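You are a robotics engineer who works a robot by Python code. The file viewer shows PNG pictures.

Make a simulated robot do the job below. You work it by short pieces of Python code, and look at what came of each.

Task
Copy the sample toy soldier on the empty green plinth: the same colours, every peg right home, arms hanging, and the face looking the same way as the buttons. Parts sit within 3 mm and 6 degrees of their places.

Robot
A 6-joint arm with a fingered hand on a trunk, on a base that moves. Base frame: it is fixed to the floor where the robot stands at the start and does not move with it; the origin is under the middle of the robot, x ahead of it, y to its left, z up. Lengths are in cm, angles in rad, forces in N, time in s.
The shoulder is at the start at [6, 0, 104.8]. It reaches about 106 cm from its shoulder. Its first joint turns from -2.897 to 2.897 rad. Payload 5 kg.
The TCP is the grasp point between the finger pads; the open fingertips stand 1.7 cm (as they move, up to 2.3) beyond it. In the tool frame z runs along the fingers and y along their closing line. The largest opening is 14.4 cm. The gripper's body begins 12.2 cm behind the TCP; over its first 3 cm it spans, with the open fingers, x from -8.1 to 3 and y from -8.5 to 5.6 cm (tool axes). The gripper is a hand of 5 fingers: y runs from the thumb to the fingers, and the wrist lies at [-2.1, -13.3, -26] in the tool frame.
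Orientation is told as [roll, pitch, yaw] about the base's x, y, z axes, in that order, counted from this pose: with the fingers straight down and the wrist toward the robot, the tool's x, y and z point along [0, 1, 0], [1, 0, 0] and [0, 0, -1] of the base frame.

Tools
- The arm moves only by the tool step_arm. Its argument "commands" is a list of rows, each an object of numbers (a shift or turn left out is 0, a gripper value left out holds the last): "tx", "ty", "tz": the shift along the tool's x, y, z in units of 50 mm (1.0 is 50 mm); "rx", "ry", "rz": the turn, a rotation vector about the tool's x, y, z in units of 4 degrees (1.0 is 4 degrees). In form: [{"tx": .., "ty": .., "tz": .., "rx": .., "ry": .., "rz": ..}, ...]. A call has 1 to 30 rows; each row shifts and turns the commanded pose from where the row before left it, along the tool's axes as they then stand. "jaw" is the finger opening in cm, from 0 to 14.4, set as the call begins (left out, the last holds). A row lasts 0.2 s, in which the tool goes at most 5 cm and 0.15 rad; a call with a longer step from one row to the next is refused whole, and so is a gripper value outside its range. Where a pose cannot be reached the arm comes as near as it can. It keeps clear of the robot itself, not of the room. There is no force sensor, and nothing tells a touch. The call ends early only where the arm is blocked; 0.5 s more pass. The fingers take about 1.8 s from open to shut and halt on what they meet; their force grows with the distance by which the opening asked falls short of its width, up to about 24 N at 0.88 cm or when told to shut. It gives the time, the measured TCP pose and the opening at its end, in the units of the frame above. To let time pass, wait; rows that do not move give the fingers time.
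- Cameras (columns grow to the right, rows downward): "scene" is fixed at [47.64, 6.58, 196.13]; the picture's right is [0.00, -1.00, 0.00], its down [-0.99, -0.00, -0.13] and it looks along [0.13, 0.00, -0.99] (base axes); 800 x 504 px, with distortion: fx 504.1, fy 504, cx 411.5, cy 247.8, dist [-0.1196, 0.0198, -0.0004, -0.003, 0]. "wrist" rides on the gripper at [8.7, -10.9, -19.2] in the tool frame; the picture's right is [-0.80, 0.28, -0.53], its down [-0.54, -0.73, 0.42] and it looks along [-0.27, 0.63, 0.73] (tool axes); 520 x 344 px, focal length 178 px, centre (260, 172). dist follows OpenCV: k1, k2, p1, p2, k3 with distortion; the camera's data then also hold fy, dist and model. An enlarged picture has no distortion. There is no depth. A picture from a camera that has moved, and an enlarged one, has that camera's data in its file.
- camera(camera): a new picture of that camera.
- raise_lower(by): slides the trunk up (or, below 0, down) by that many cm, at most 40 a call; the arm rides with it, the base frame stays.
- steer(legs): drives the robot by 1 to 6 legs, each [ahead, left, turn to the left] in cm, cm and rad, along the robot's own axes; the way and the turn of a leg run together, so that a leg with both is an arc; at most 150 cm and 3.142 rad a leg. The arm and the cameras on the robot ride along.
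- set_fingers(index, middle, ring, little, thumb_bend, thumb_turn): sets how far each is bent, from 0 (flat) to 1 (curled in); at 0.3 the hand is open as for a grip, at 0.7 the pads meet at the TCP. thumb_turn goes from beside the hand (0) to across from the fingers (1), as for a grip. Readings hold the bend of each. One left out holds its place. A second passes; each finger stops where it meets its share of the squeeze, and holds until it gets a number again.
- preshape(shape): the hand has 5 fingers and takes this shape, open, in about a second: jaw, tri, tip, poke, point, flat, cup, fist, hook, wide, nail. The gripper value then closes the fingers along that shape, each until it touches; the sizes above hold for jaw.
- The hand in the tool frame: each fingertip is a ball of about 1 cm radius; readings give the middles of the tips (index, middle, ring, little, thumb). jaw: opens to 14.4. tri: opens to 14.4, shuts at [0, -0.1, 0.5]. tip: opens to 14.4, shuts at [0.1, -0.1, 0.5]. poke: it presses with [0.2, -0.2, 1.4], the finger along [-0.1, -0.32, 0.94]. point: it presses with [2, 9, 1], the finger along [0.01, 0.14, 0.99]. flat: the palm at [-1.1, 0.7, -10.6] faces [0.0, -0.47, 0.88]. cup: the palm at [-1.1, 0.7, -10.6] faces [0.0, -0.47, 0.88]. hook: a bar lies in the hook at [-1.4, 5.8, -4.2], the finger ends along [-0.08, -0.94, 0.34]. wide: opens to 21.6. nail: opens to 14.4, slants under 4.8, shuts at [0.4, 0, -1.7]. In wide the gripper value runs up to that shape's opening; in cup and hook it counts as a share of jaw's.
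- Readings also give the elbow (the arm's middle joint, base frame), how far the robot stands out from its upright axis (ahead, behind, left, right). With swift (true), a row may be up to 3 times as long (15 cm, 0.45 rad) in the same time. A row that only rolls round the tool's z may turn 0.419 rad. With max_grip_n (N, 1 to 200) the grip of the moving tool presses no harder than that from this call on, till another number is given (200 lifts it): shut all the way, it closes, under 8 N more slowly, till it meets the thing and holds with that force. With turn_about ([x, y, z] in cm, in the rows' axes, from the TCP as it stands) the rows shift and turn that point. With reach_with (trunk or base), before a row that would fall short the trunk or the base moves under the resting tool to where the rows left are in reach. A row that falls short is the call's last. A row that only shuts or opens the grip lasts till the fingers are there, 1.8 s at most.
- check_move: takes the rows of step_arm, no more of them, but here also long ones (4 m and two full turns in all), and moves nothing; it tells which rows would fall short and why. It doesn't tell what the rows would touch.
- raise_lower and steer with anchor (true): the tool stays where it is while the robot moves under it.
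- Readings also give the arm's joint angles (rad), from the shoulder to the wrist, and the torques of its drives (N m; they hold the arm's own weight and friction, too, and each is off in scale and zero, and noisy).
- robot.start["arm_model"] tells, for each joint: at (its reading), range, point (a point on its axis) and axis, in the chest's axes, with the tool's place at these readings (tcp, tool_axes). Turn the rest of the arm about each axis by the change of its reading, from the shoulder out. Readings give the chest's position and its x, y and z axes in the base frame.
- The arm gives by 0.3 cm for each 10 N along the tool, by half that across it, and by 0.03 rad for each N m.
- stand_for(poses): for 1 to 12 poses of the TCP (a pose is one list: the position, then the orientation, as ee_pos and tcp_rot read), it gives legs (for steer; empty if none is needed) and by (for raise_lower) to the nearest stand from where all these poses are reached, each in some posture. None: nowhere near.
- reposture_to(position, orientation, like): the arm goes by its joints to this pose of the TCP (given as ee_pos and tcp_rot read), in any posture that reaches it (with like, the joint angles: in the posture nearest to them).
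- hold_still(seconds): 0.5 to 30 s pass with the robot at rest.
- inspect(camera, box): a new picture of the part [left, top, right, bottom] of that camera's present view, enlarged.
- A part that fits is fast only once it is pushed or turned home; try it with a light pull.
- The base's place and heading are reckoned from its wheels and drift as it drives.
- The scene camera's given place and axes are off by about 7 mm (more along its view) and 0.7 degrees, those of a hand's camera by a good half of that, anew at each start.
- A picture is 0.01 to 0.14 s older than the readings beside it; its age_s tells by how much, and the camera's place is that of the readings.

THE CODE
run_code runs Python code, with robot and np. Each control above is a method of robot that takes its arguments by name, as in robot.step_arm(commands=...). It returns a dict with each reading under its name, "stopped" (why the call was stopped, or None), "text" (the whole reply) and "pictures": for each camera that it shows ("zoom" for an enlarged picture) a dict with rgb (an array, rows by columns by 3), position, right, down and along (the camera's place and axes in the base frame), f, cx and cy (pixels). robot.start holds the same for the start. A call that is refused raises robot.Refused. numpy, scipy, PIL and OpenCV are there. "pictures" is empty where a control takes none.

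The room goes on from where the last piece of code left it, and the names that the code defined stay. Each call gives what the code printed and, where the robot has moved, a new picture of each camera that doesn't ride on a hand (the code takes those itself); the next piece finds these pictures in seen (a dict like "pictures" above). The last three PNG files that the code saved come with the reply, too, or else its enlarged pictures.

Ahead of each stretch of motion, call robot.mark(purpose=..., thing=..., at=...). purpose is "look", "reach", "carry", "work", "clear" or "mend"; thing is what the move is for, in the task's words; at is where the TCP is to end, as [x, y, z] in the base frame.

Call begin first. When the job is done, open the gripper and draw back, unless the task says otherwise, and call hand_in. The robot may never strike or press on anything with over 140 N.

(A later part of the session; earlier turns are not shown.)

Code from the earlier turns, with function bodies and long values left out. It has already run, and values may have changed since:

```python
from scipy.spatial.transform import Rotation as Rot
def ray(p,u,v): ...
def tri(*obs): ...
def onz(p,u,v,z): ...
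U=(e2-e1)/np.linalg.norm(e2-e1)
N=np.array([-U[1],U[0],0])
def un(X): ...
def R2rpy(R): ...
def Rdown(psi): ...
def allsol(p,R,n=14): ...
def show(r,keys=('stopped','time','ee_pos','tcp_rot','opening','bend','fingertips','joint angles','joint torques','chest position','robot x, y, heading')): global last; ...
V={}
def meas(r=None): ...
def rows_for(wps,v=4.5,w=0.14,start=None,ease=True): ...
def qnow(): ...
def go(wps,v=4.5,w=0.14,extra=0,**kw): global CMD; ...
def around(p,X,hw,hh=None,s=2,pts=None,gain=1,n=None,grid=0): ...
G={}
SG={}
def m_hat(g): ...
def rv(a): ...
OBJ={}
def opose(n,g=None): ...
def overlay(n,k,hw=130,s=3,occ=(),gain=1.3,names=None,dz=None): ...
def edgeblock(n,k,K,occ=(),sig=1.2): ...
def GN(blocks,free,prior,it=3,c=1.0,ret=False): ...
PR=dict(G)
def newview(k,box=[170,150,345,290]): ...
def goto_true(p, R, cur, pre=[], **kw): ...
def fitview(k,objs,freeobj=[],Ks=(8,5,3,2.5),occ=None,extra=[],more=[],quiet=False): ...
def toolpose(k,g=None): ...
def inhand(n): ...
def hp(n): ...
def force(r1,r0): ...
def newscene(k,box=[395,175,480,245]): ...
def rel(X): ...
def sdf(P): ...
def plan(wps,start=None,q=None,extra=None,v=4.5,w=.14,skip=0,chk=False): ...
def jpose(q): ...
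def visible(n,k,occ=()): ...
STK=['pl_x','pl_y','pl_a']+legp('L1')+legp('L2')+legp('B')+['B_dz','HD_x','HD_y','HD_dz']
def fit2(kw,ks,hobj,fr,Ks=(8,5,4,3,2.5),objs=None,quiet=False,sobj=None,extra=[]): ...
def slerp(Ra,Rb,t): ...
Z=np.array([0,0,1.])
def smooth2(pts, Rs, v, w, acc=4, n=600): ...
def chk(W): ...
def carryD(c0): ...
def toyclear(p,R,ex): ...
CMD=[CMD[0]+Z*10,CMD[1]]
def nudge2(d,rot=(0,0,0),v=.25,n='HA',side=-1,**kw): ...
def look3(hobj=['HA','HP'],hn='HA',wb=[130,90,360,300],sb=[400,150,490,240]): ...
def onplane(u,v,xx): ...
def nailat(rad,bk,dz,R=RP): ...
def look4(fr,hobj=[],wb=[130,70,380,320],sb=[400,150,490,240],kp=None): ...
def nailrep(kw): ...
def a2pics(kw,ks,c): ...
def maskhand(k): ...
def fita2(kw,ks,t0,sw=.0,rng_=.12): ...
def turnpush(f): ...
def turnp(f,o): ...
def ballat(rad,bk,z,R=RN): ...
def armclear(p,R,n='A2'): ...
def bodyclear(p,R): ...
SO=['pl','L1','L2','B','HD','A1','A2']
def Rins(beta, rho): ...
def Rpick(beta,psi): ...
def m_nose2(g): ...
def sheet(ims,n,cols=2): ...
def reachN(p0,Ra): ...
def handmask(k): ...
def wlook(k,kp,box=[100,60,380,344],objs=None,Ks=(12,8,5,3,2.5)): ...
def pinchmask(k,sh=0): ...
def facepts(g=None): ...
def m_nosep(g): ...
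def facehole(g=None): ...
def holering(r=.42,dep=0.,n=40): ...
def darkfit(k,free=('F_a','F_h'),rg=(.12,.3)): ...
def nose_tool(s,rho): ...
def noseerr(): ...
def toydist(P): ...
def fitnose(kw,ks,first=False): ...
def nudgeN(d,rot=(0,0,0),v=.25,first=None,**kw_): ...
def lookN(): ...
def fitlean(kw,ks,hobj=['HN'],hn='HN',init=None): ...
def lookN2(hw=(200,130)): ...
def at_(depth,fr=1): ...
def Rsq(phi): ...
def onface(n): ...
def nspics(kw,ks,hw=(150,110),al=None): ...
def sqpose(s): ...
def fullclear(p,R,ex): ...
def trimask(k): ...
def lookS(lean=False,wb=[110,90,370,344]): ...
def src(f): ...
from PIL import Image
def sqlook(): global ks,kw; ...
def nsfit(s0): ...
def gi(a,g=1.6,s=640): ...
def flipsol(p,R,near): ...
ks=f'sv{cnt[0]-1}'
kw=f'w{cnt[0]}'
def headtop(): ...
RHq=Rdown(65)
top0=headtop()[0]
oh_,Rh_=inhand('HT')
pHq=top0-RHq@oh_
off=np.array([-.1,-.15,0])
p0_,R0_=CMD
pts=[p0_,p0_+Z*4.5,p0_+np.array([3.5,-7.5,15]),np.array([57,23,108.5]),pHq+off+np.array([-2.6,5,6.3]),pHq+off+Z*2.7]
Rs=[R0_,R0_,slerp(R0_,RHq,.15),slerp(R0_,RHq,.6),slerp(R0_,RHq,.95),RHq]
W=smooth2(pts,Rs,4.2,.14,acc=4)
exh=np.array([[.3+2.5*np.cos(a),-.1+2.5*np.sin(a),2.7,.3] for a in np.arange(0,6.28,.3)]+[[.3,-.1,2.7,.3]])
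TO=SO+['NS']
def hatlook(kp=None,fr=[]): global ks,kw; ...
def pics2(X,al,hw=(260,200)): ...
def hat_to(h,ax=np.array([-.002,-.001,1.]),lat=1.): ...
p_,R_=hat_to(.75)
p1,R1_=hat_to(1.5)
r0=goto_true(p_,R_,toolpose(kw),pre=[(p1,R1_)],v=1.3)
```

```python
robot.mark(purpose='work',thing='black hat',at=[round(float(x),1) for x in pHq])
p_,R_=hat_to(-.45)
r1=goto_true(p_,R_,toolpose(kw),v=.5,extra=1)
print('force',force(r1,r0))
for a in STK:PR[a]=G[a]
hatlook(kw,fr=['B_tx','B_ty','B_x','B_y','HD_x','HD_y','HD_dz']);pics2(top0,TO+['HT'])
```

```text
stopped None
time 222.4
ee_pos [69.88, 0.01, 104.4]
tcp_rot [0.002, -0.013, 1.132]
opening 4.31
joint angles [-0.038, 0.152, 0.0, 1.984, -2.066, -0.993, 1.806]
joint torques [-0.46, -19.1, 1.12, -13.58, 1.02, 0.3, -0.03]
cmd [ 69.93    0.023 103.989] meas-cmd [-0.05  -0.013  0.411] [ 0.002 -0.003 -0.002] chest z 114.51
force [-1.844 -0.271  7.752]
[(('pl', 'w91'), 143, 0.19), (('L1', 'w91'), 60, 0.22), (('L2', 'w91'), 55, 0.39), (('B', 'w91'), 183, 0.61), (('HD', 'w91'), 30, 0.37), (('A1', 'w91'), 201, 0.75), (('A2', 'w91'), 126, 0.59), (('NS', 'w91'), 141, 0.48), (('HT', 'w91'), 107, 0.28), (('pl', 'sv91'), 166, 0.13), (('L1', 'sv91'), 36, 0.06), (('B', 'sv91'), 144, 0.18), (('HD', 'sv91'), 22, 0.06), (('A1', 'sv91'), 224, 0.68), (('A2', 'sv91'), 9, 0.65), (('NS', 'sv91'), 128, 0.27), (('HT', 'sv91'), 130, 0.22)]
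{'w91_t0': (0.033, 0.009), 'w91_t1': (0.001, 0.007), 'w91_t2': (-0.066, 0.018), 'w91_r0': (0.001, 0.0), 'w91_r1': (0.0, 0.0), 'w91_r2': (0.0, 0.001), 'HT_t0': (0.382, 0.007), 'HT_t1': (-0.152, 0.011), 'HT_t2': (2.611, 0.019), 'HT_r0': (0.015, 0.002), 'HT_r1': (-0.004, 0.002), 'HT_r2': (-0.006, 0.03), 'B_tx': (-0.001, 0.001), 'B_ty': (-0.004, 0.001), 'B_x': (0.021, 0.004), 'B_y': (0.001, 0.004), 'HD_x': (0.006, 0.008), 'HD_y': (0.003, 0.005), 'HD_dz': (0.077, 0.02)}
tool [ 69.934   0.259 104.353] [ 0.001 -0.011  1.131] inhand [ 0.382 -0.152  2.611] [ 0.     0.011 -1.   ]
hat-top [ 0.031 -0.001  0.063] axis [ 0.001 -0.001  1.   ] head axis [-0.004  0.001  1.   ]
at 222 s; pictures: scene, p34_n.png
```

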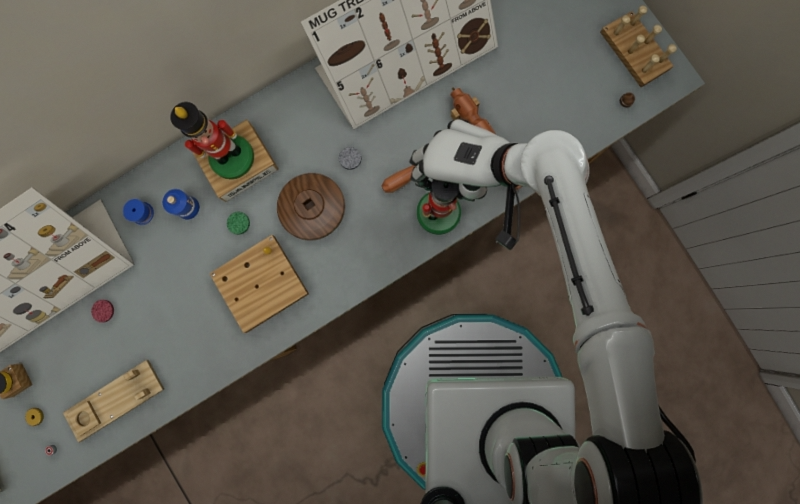

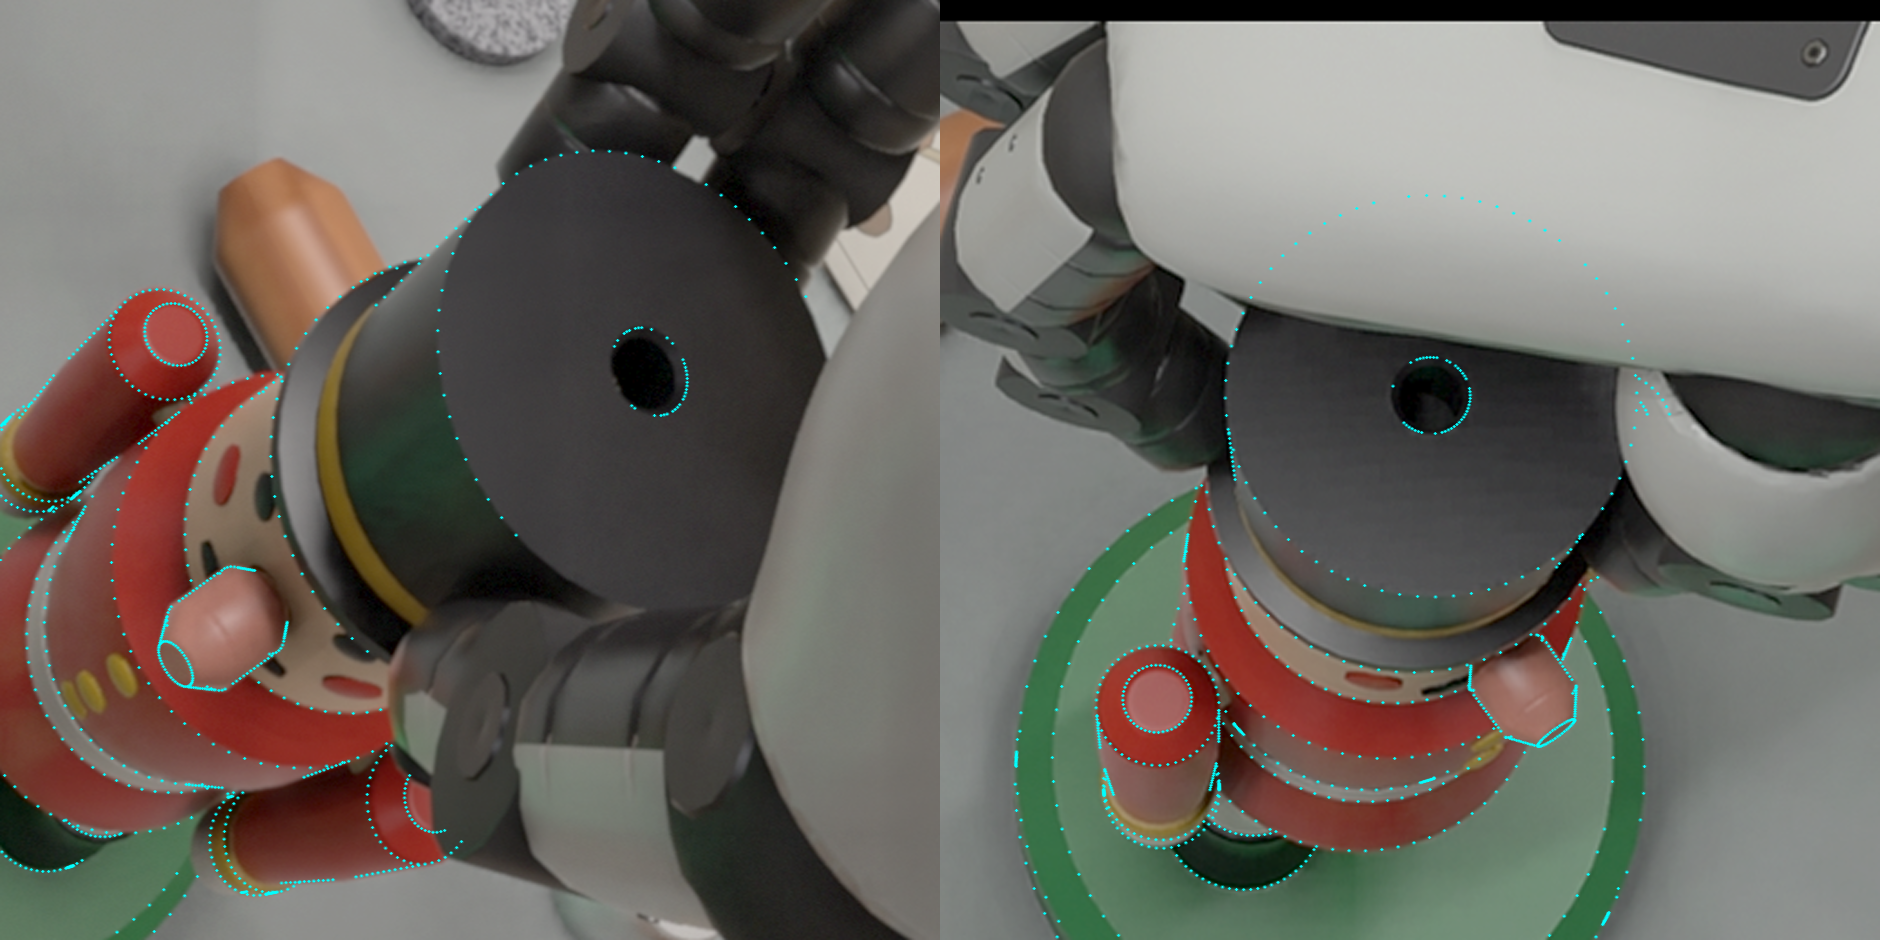

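```python
pc=CMD[0]+Z*4.4
robot.mark(purpose='clear',thing='black hat',at=[round(float(x),1) for x in pc])
r=go([(CMD[0]+Z*.4,CMD[1]),(CMD[0]+Z*1.8,CMD[1]),(pc,CMD[1])],v=4.9,w=.149,jaw=7.0)
def hts_pose(g):
    o,R=opose('HD',g);return o+R[:,2]*(g['h_h']+g['TS_dz'])+np.array([g['TS_x'],g['TS_y'],0]),rv([g['TS_tx'],g['TS_ty'],0])@R
OBJ['TS']=dict(m=m_hat,pose=hts_pose,views=[]);TP=['TS_x','TS_y','TS_dz','TS_tx','TS_ty']
for a,s_ in zip(TP,(.03,.03,.2,.01,.01)):G[a]=PR[a]=0.;SG[a]=s_
TO=SO+['NS','TS']
kp=kw;kw,ks=lookS(wb=[100,60,380,344])
for j in range(3):G[f'{kw}_t{j}']=G[f'w89_t{j}'];G[f'{kw}_r{j}']=G[f'w89_r{j}']
trimask(kw);fitview(kw,TO,Ks=(12,8,5,3),quiet=True)
for a in STK:PR[a]=G[a]
sd=fit2(kw,ks,[],STK+TP,objs=TO,Ks=(8,5,4,3,2.5),quiet=True);print({a:round(float(G[a]),3) for a in STK+TP})
pics2(top0,TO)
```

```text
stopped None
time 223.4
ee_pos [69.78, 0.2, 108.47]
tcp_rot [0.002, -0.012, 1.133]
opening 6.02
joint angles [-0.037, 0.101, 0.0, 1.934, -2.1, -1.082, 1.925]
joint torques [-0.31, -22.28, 1.84, -16.71, 1.85, 0.63, 0.02]
cmd [ 69.93    0.023 108.389] meas-cmd [-0.15   0.177  0.081] [ 0.002 -0.003 -0.001] chest z 114.51
{'pl_x': 69.519, 'pl_y': 0.305, 'pl_a': -1.05, 'L1_x': -0.006, 'L1_y': -0.013, 'L1_tx': -0.005, 'L1_ty': 0.002, 'L2_x': 0.003, 'L2_y': 0.043, 'L2_tx': 0.008, 'L2_ty': 0.005, 'B_x': 0.022, 'B_y': -0.003, 'B_tx': 0.0, 'B_ty': -0.004, 'B_dz': 0.024, 'HD_x': -0.003, 'HD_y': 0.004, 'HD_dz': 0.105, 'TS_x': 0.008, 'TS_y': -0.016, 'TS_dz': -0.149, 'TS_tx': 0.009, 'TS_ty': 0.003}
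at 225 s; pictures: scene, p35_n.png
```

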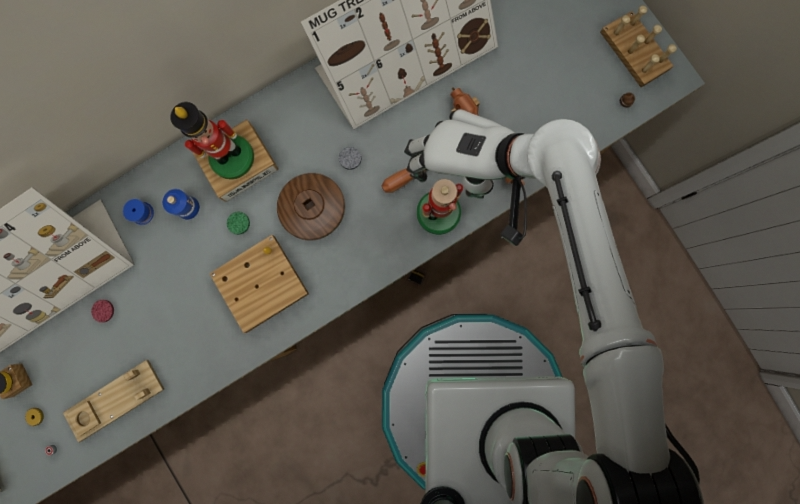

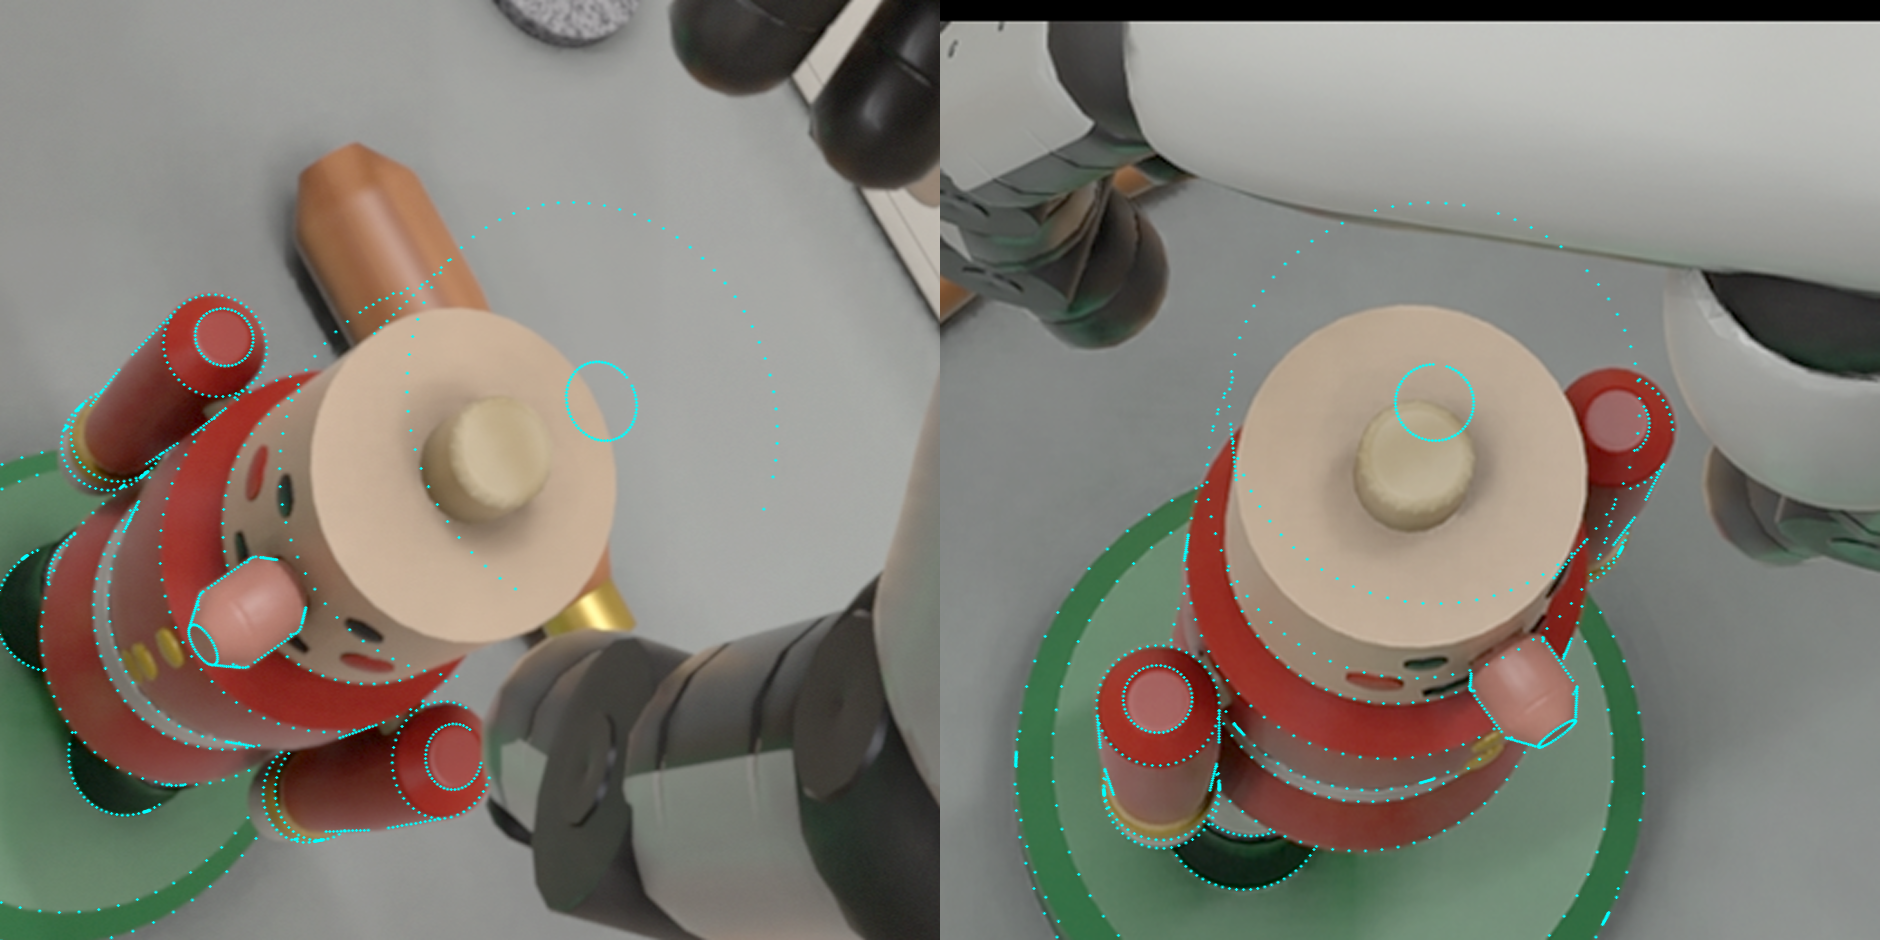

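```python
s=robot.camera(camera='scene')['pictures']['scene']
z1=robot.inspect(camera='scene',box=[370,245,470,308])['pictures']['zoom']
w=robot.camera(camera='wrist')['pictures']['wrist']
Image.fromarray(s['rgb']).resize((1600,1008)).save('sc.png')
gi(z1['rgb'],g=2.2,s=800).save('z1.png')
gi(w['rgb'],g=1.5,s=900).save('w1.png')
```

```text
at 225 s; pictures: sc.png, z1.png, w1.png
```

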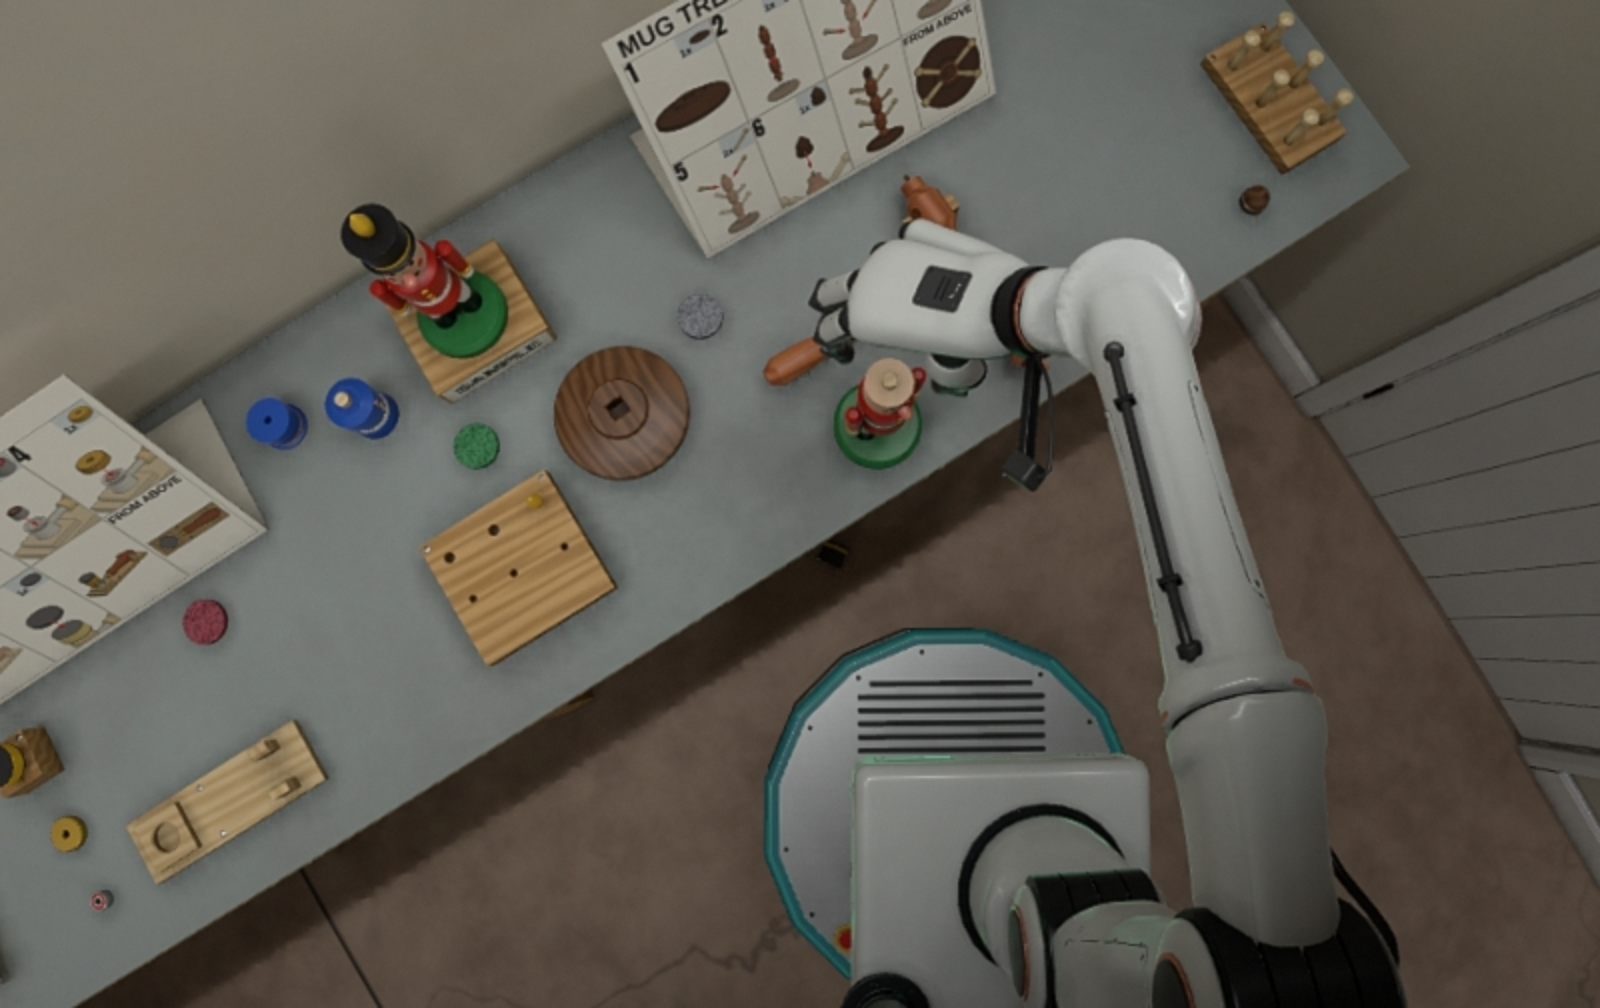

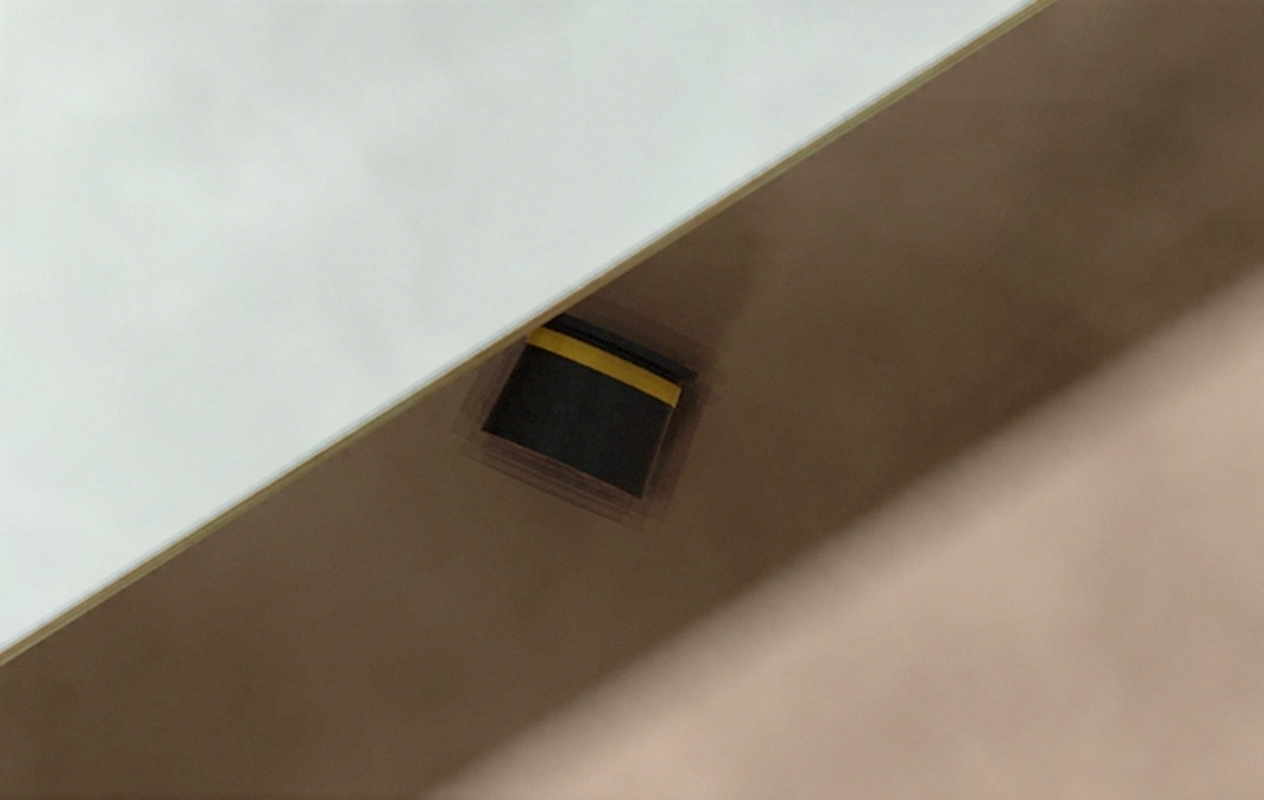

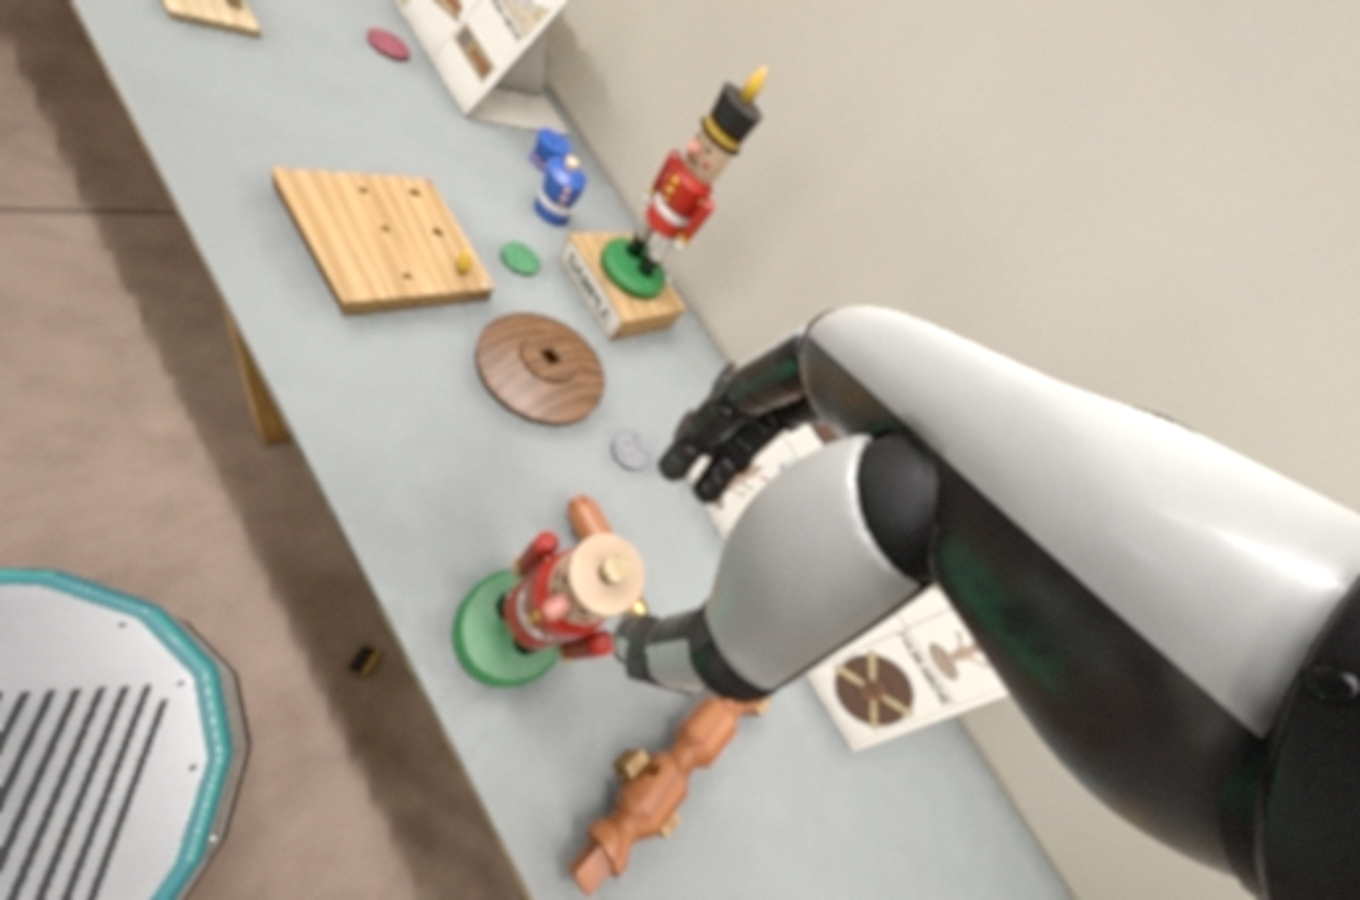

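```python
newscene('sF',[380,250,455,300]);newview('wF',[100,220,180,280])
for j in range(3):G[f'wF_t{j}']=G[f'{kw}_t{j}'];G[f'wF_r{j}']=G[f'{kw}_r{j}']
def hf_pose(g):
    a=g['HF_a'];ax=np.array([np.cos(a),np.sin(a),0])*np.cos(.024)-Z*np.sin(.024);x_=np.cross(Z,ax);x_/=np.linalg.norm(x_)
    return np.array([g['HF_x'],g['HF_y'],g['HF_z']])-ax*2.08,np.stack([x_,np.cross(ax,x_),ax],1)
OBJ['HF']=dict(m=m_hat,pose=hf_pose,views=[]);FP=['HF_x','HF_y','HF_z','HF_a']
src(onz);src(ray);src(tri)
for a,v,s_ in zip(FP,(62,4.7,2.75,np.radians(157)),(2,2,1,.3)):G[a]=PR[a]=v;SG[a]=s_
sheet([overlay('HF','sF',hw=110,s=4,gain=3),overlay('HF','wF',hw=110,s=4,gain=2.5)],'f.png',2)
```

```text
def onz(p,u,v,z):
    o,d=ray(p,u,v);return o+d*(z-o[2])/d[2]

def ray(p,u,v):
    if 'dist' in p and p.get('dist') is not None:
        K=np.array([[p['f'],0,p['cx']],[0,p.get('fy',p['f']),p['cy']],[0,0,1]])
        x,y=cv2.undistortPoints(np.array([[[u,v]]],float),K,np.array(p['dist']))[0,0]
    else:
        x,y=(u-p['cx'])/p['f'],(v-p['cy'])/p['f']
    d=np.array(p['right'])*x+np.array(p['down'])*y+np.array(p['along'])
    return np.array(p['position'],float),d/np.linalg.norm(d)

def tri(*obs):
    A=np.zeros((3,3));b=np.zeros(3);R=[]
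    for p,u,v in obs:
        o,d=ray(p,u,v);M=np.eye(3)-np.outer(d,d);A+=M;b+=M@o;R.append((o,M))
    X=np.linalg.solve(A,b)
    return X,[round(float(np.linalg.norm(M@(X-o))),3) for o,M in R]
at 225 s; pictures: p36_f.png
```

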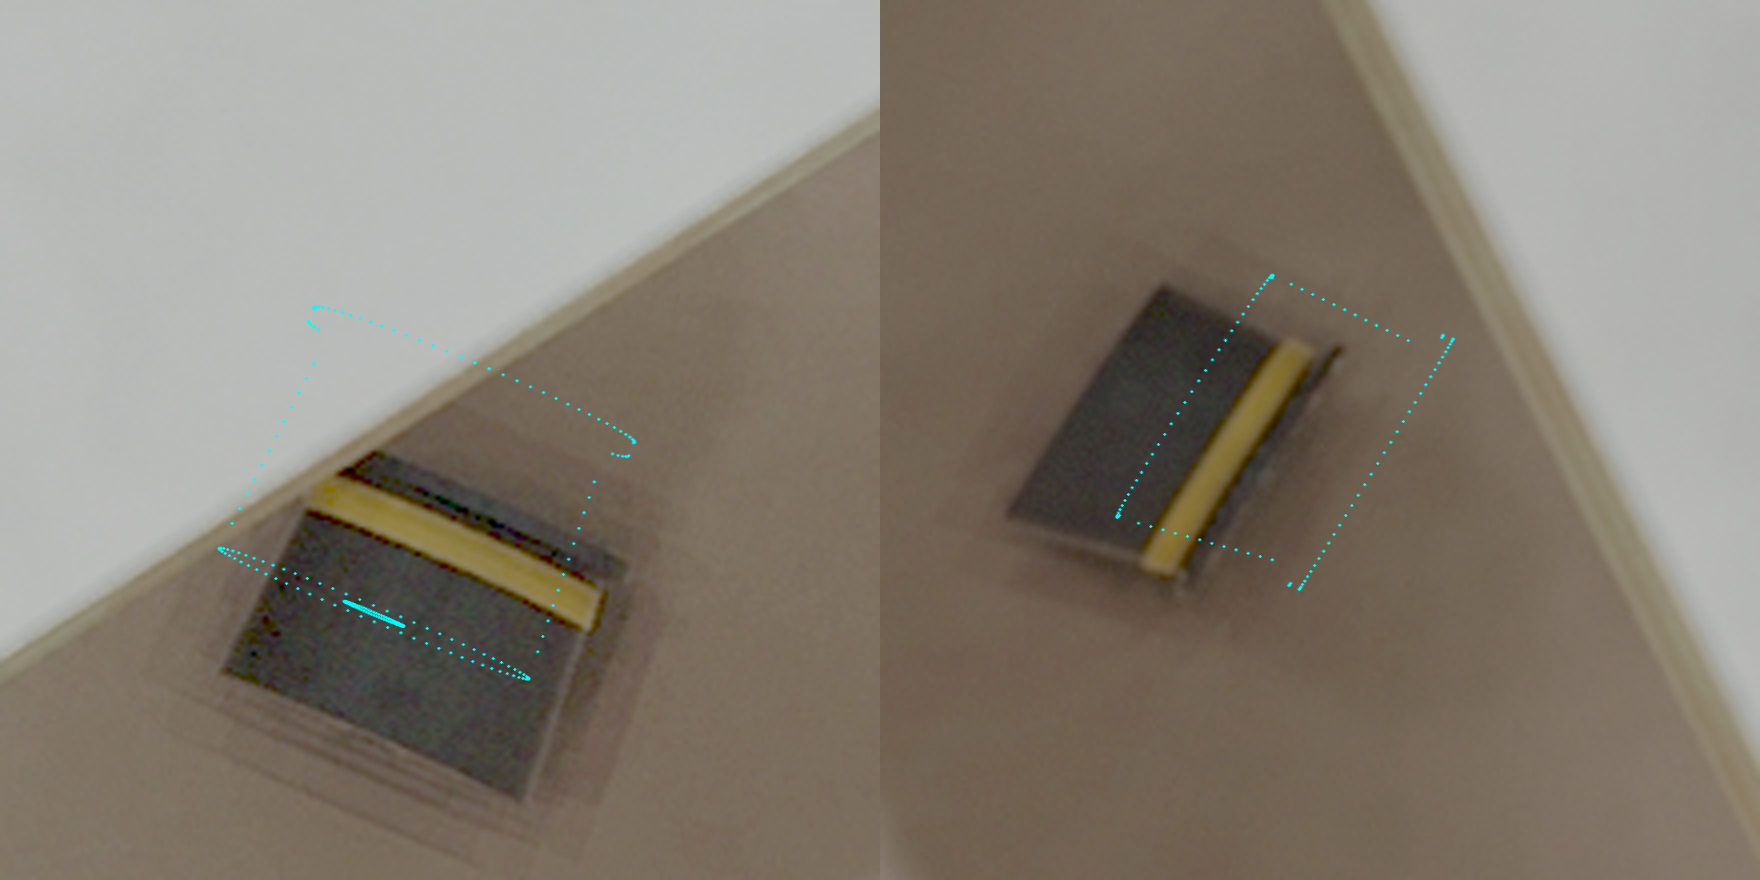

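```python
G['HF_x']=PR['HF_x']=60.2;G['HF_y']=PR['HF_y']=4.7;SG['HF_z']=.05
for K in (14,8,5,3):
    EB=[b for b in(edgeblock('HF','sF',K),edgeblock('HF','wF',K)) if b];GN(EB,FP,PR,it=3,c=max(.6,K/4))
print({a:round(float(G[a]),3) for a in FP},np.degrees(G['HF_a']),un(np.array([G['HF_x'],G['HF_y'],0])))
sheet([overlay('HF','sF',hw=110,s=4,gain=3),overlay('HF','wF',hw=110,s=4,gain=2.5)],'f.png',2)
def solat(p,R,bx,by,cz,hd=0.,n=25):
    Rb=rv([0,0,hd]);return [q for q in allsol(Rb.T@(p-np.array([bx,by,cz])),Rb.T@R,n)]
def Rshake(al,dip=0):
    z=np.array([np.cos(np.radians(al)),np.sin(np.radians(al)),0]);return np.stack([Z,np.cross(z,Z),z],1)
oF,RF=opose('HF');psF=np.degrees(G['HF_a'])-90;pF=oF+RF[:,2]*2.2;pF[2]=2.9
for bx in(6,2,-2):
    print('base x',bx)
    for cz in(74.5,66,60):print('  floor',cz,[q.round(2).tolist() for q in solat(pF,Rdown(psF),bx,-14.8,cz) if q[4]<0])
    for al in(20,35,50,65,80):print('  shake',al,[q.round(2).tolist() for q in solat(top0+Z*2.2,Rshake(al),bx,-14.8,114.5)])
    for ps in(65,80,95):print('  plume',ps,[q.round(2).tolist() for q in solat(opose('plume')[0]+Z*1.95,Rdown(ps),bx,-14.8,114.5) if q[4]<0],[q.round(2).tolist() for q in solat(top0+Z*6.1,Rdown(ps),bx,-14.8,114.5) if q[4]<0])
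```

```text
{'HF_x': 60.0, 'HF_y': 4.677, 'HF_z': 2.778, 'HF_a': 2.731} 156.48706320461793 [28.268 53.13   0.   ]
base x 6
  floor 74.5 [[-0.14, 1.62, 1.38, -1.03, -0.67, 0.4]]
  floor 66 [[-0.14, 1.38, 1.63, -1.02, -0.68, 0.39]]
  floor 60 [[-0.14, 1.21, 1.77, -1.06, -0.67, 0.43]]
  shake 20 [[-0.58, 0.6, 2.37, -2.8, 1.76, -2.25], [-0.58, 0.6, 2.37, 1.43, -1.76, 1.98]]
  shake 35 [[-0.37, 0.57, 2.46, 0.96, -1.78, 2.08]]
  shake 50 [[-0.12, 0.57, 2.46, 2.49, 1.76, -2.1], [-0.12, 0.57, 2.46, 0.44, -1.76, 2.13]]
  shake 65 [[0.08, 0.6, 2.35, 2.04, 1.7, -1.99], [0.08, 0.6, 2.36, -0.06, -1.7, 2.19]]
  shake 80 [[0.2, 0.67, 2.18, 1.66, 1.68, -1.83], [0.2, 0.67, 2.18, -0.47, -1.68, 2.32]]
  plume 65 [[-0.75, 0.81, 1.52, -2.19, -0.35, 2.07]] [[-0.04, 0.32, 1.67, -2.12, -1.12, 1.98]]
  plume 80 [[-0.7, 0.86, 1.42, -2.08, -0.59, 1.86]] [[-0.03, 0.41, 1.54, -2.06, -1.36, 1.87]]
  plume 95 [[-0.67, 0.94, 1.28, -2.06, -0.85, 1.78]] [[-0.03, 0.51, 1.39, -2.0, -1.6, 1.8]]
base x 2
  floor 74.5 [[-0.13, 1.66, 1.23, -1.21, -0.64, 0.58]]
  floor 66 [[-0.13, 1.41, 1.5, -1.19, -0.65, 0.56]]
  floor 60 [[-0.13, 1.25, 1.64, -1.22, -0.64, 0.59]]
  shake 20 [[-0.52, 0.63, 2.27, -2.82, 1.69, -2.26], [-0.52, 0.63, 2.27, 1.35, -1.69, 1.91]]
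  shake 35 [[-0.33, 0.6, 2.36, 0.88, -1.68, 2.02]]
  shake 50 [[-0.11, 0.61, 2.35, 2.52, 1.66, -2.05], [-0.11, 0.61, 2.35, 0.38, -1.66, 2.09]]
  shake 65 [[0.07, 0.64, 2.24, 2.08, 1.62, -1.91], [0.07, 0.64, 2.24, -0.1, -1.62, 2.19]]
  shake 80 [[0.19, 0.72, 2.05, 1.69, 1.62, -1.75], [0.19, 0.72, 2.05, -0.49, -1.62, 2.36]]
  plume 65 [[-0.7, 0.88, 1.39, -2.26, -0.43, 2.16]] [[-0.04, 0.43, 1.51, -2.13, -1.17, 2.03]]
  plume 80 [[-0.66, 0.94, 1.27, -2.14, -0.67, 1.95]] [[-0.03, 0.53, 1.37, -2.05, -1.41, 1.93]]
  plume 95 [[-0.64, 1.03, 1.11, -2.1, -0.94, 1.86]] [[-0.03, 0.64, 1.19, -1.98, -1.67, 1.87]]
base x -2
  floor 74.5 [[-0.12, 1.71, 1.06, -1.41, -0.63, 0.8]]
  floor 66 [[-0.12, 1.45, 1.35, -1.37, -0.63, 0.75]]
  floor 60 [[-0.12, 1.29, 1.5, -1.39, -0.63, 0.77]]
  shake 20 [[-0.47, 0.67, 2.17, -2.83, 1.62, -2.27], [-0.47, 0.67, 2.17, 1.28, -1.62, 1.84]]
  shake 35 [[-0.29, 0.64, 2.25, 0.81, -1.59, 1.96]]
  shake 50 [[-0.1, 0.65, 2.23, 2.54, 1.56, -2.0], [-0.1, 0.65, 2.23, 0.32, -1.56, 2.07]]
  shake 65 [[0.07, 0.69, 2.12, 2.11, 1.54, -1.84], [0.07, 0.69, 2.12, -0.13, -1.54, 2.2]]
  shake 80 [[0.17, 0.77, 1.93, 1.71, 1.56, -1.67], [0.17, 0.77, 1.93, -0.51, -1.56, 2.39]]
  plume 65 [[-0.66, 0.96, 1.24, -2.32, -0.51, 2.25]] [[-0.03, 0.54, 1.34, -2.13, -1.22, 2.09]]
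  plume 80 [[-0.63, 1.04, 1.1, -2.19, -0.76, 2.04]] [[-0.02, 0.65, 1.17, -2.04, -1.49, 2.0]]
  plume 95 [[-0.6, 1.15, 0.89, -2.13, -1.05, 1.96]] [[-0.03, 0.78, 0.95, -1.94, -1.77, 1.97]]
at 225 s; pictures: p37_f.png
```

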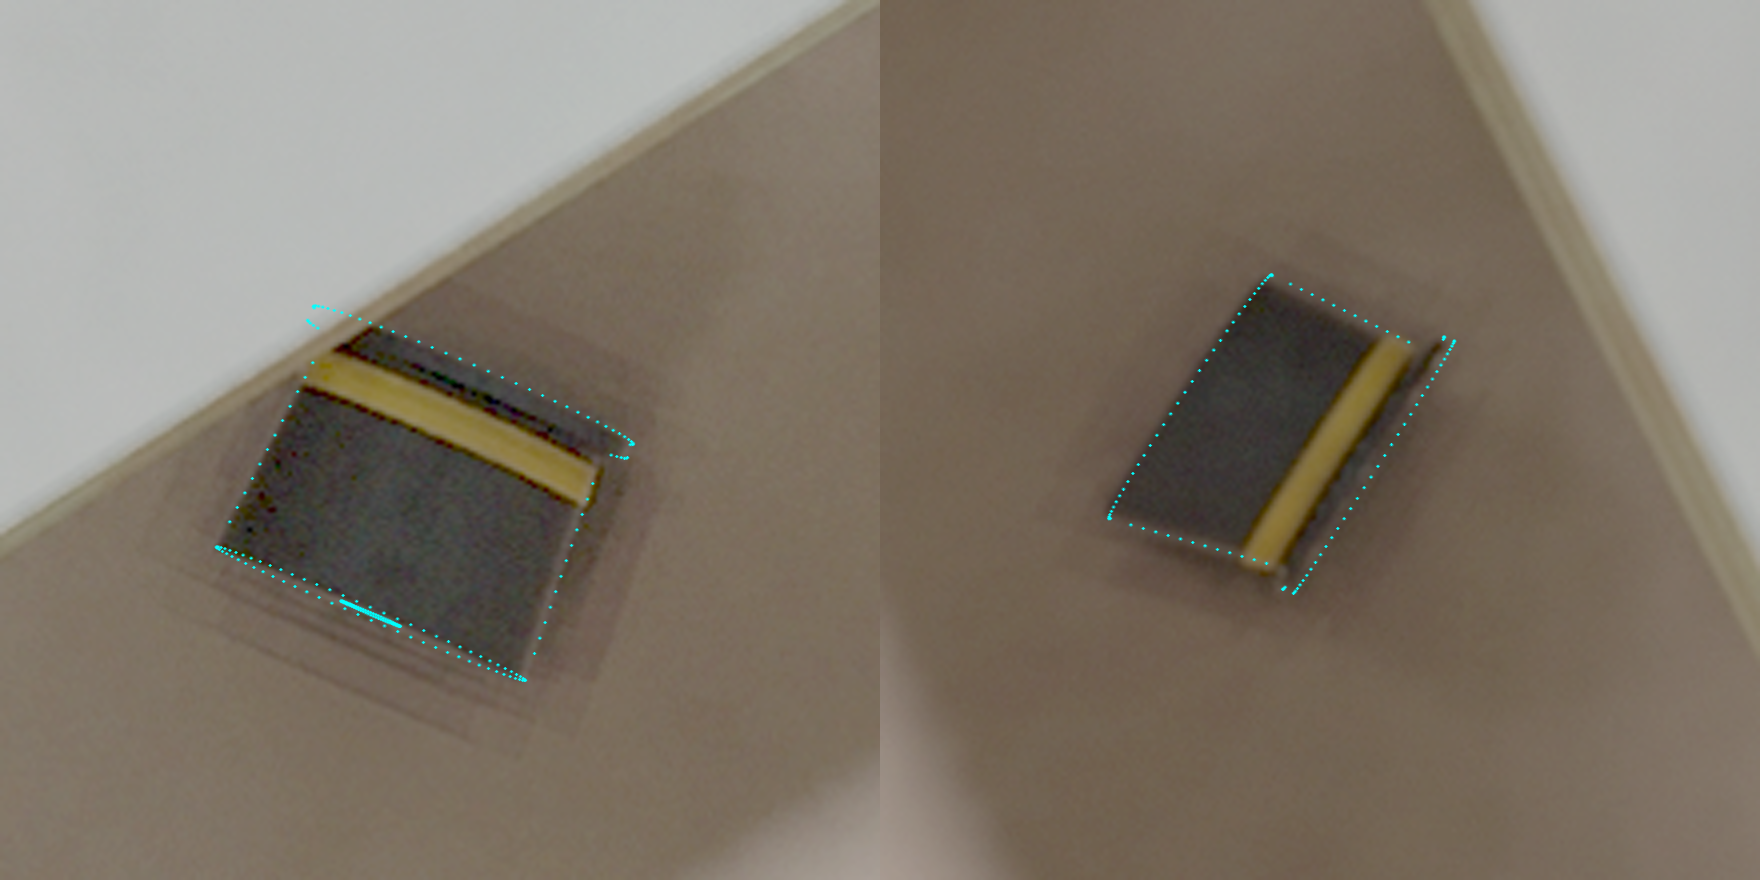

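```python
robot.mark(purpose='mend',thing='black hat',at=[round(float(x),1) for x in pF])
m0=meas(last)
r=robot.steer(legs=[[-13,0,0]]);show(r);print(r['text'][:300])
m1=meas(r);print(m1[0]-m0[0])
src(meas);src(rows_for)
```

```text
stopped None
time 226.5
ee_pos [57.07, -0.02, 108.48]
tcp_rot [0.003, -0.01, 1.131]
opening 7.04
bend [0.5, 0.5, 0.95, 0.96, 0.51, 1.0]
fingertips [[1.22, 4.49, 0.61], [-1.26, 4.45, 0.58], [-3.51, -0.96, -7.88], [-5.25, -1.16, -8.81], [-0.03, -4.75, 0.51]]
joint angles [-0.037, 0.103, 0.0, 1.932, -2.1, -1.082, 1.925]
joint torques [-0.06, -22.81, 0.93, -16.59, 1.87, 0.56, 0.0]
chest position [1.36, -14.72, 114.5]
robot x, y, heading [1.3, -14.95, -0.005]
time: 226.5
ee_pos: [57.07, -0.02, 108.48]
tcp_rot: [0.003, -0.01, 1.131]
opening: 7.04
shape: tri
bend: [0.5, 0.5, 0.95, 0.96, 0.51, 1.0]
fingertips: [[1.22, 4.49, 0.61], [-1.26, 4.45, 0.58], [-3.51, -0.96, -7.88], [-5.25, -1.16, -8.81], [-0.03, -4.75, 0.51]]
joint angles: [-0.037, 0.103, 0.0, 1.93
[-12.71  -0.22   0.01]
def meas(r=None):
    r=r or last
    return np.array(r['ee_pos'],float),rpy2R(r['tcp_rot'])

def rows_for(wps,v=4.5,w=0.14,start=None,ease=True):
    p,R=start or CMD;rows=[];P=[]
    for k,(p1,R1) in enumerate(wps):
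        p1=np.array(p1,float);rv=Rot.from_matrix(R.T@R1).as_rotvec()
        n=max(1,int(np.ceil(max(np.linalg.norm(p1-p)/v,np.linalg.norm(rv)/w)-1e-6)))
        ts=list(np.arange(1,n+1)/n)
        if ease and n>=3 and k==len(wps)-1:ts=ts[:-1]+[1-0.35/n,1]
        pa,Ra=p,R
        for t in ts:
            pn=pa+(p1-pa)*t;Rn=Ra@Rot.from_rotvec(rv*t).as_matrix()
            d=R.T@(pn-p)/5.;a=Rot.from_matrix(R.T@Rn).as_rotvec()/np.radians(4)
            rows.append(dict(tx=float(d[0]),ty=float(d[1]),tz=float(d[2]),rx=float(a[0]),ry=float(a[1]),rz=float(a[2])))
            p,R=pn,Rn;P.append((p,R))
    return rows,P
at 226 s; pictures: scene
```

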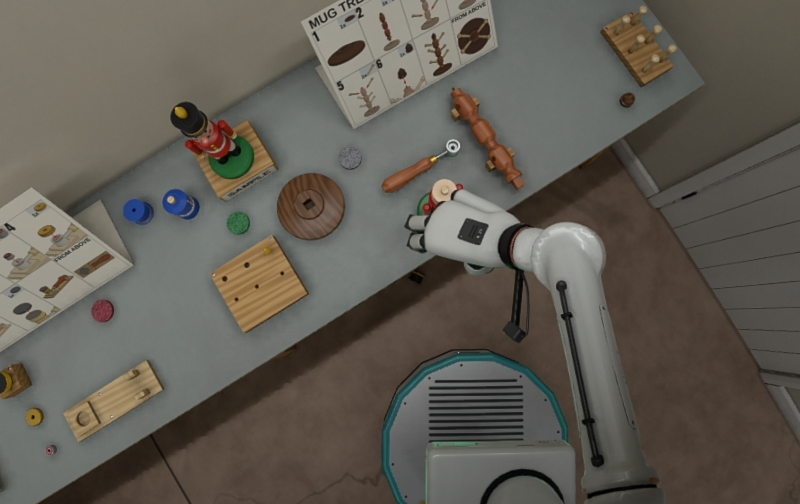

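```python
print(r['chest axes'])
Dm=m1[1]@m0[1].T
CMD=[CMD[0]+(m1[0]-m0[0]),Dm@CMD[1]]
CH=np.array([1.3,-14.86,104.76]);print('fk check',jpose(qnow())[0]-m1[0],Rot.from_matrix(jpose(qnow())[1]@m1[1].T).as_rotvec())
newview('wG',[60,20,330,344])
for j in range(3):SG[f'wG_t{j}']=.4;SG[f'wG_r{j}']=.006
trimask('wG')
im=V['wG']['rgb'][20*6:344*6,60*6:330*6];gi(im,1.4,1000).save('wG.png')
RFp=Rdown(psF);p0_,R0_=CMD
pts=[p0_,np.array([46.5,-1.7,103]),np.array([43,-2,88]),np.array([43.5,-1.5,72]),np.array([48.5,.5,56])]
Rs=[R0_,slerp(R0_,RFp,.3),slerp(R0_,RFp,.7),RFp,RFp]
W=smooth2(pts,Rs,4.5,.14,acc=3)
_sdf0=sdf
def sdf(P):
    o=_sdf0(P);t=np.stack([P@U,P@N,P[:,2]],1);o.pop('hat')
    d=np.maximum(np.array([-100,51,66])-t,t-np.array([105,110,80.2]));o['apron']=np.linalg.norm(np.maximum(d,0),axis=1)+np.minimum(d.max(1),0)
    o['robot']=np.hypot(*(P[:,:2]-CH[:2]).T)-17+np.maximum(0,P[:,2]-(last['chest position'][2]-22))*5
    d=np.stack([np.hypot(*(P[:,:2]-CH[:2]).T)-32,P[:,2]-30],1);o['base']=np.linalg.norm(np.maximum(d,0),axis=1)+np.minimum(d.max(1),0);o['floor']=P[:,2]
    return o
ex9=np.array([[1.35,5.4,.5,.95],[-1.1,5.4,.5,.95],[.15,-5.8,.4,1.1],[1.35,6.5,-3,1.3],[-1.1,6.5,-3,1.3],[.15,-7,-3,1.6]])
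Q=plan(W,v=4.9,w=.149,extra=ex9);print(Q[:,:6].round(2)[::3]);chk(W)
```

```text
[[1.0, -0.0035, -0.0015], [0.0035, 1.0, -0.0006], [0.0015, 0.0006, 1.0]]
fk check [-0.041 -0.047  0.108] [-0.    -0.002  0.001]
rows 17 max err 0.00 max dq 0.24 min|q5| 0.68 end [-0.064  1.218  1.937 -0.888 -0.757  0.178]
{'table': (5.7, 12, 11), 'apron': (1.8, 16, 11)}
[[-0.03  0.09  1.96 -2.1  -1.08  1.91]
 [-0.01 -0.09  2.27 -2.05 -0.99  1.74]
 [ 0.01  0.06  2.48 -1.8  -0.76  1.22]
 [-0.    0.47  2.45 -1.28 -0.68  0.54]
 [-0.03  0.91  2.23 -0.94 -0.75  0.2 ]
 [-0.06  1.19  1.97 -0.89 -0.76  0.17]]
every row is in reach
fingertips at the last pose, as now bent (base frame): [[49.3, 5.4, 55.5], [51.5, 4.4, 55.5], [51.3, -1.6, 64.0], [52.8, -2.4, 64.9], [46.7, -3.5, 55.6]]
at 226 s; pictures: scene, wG.png
```

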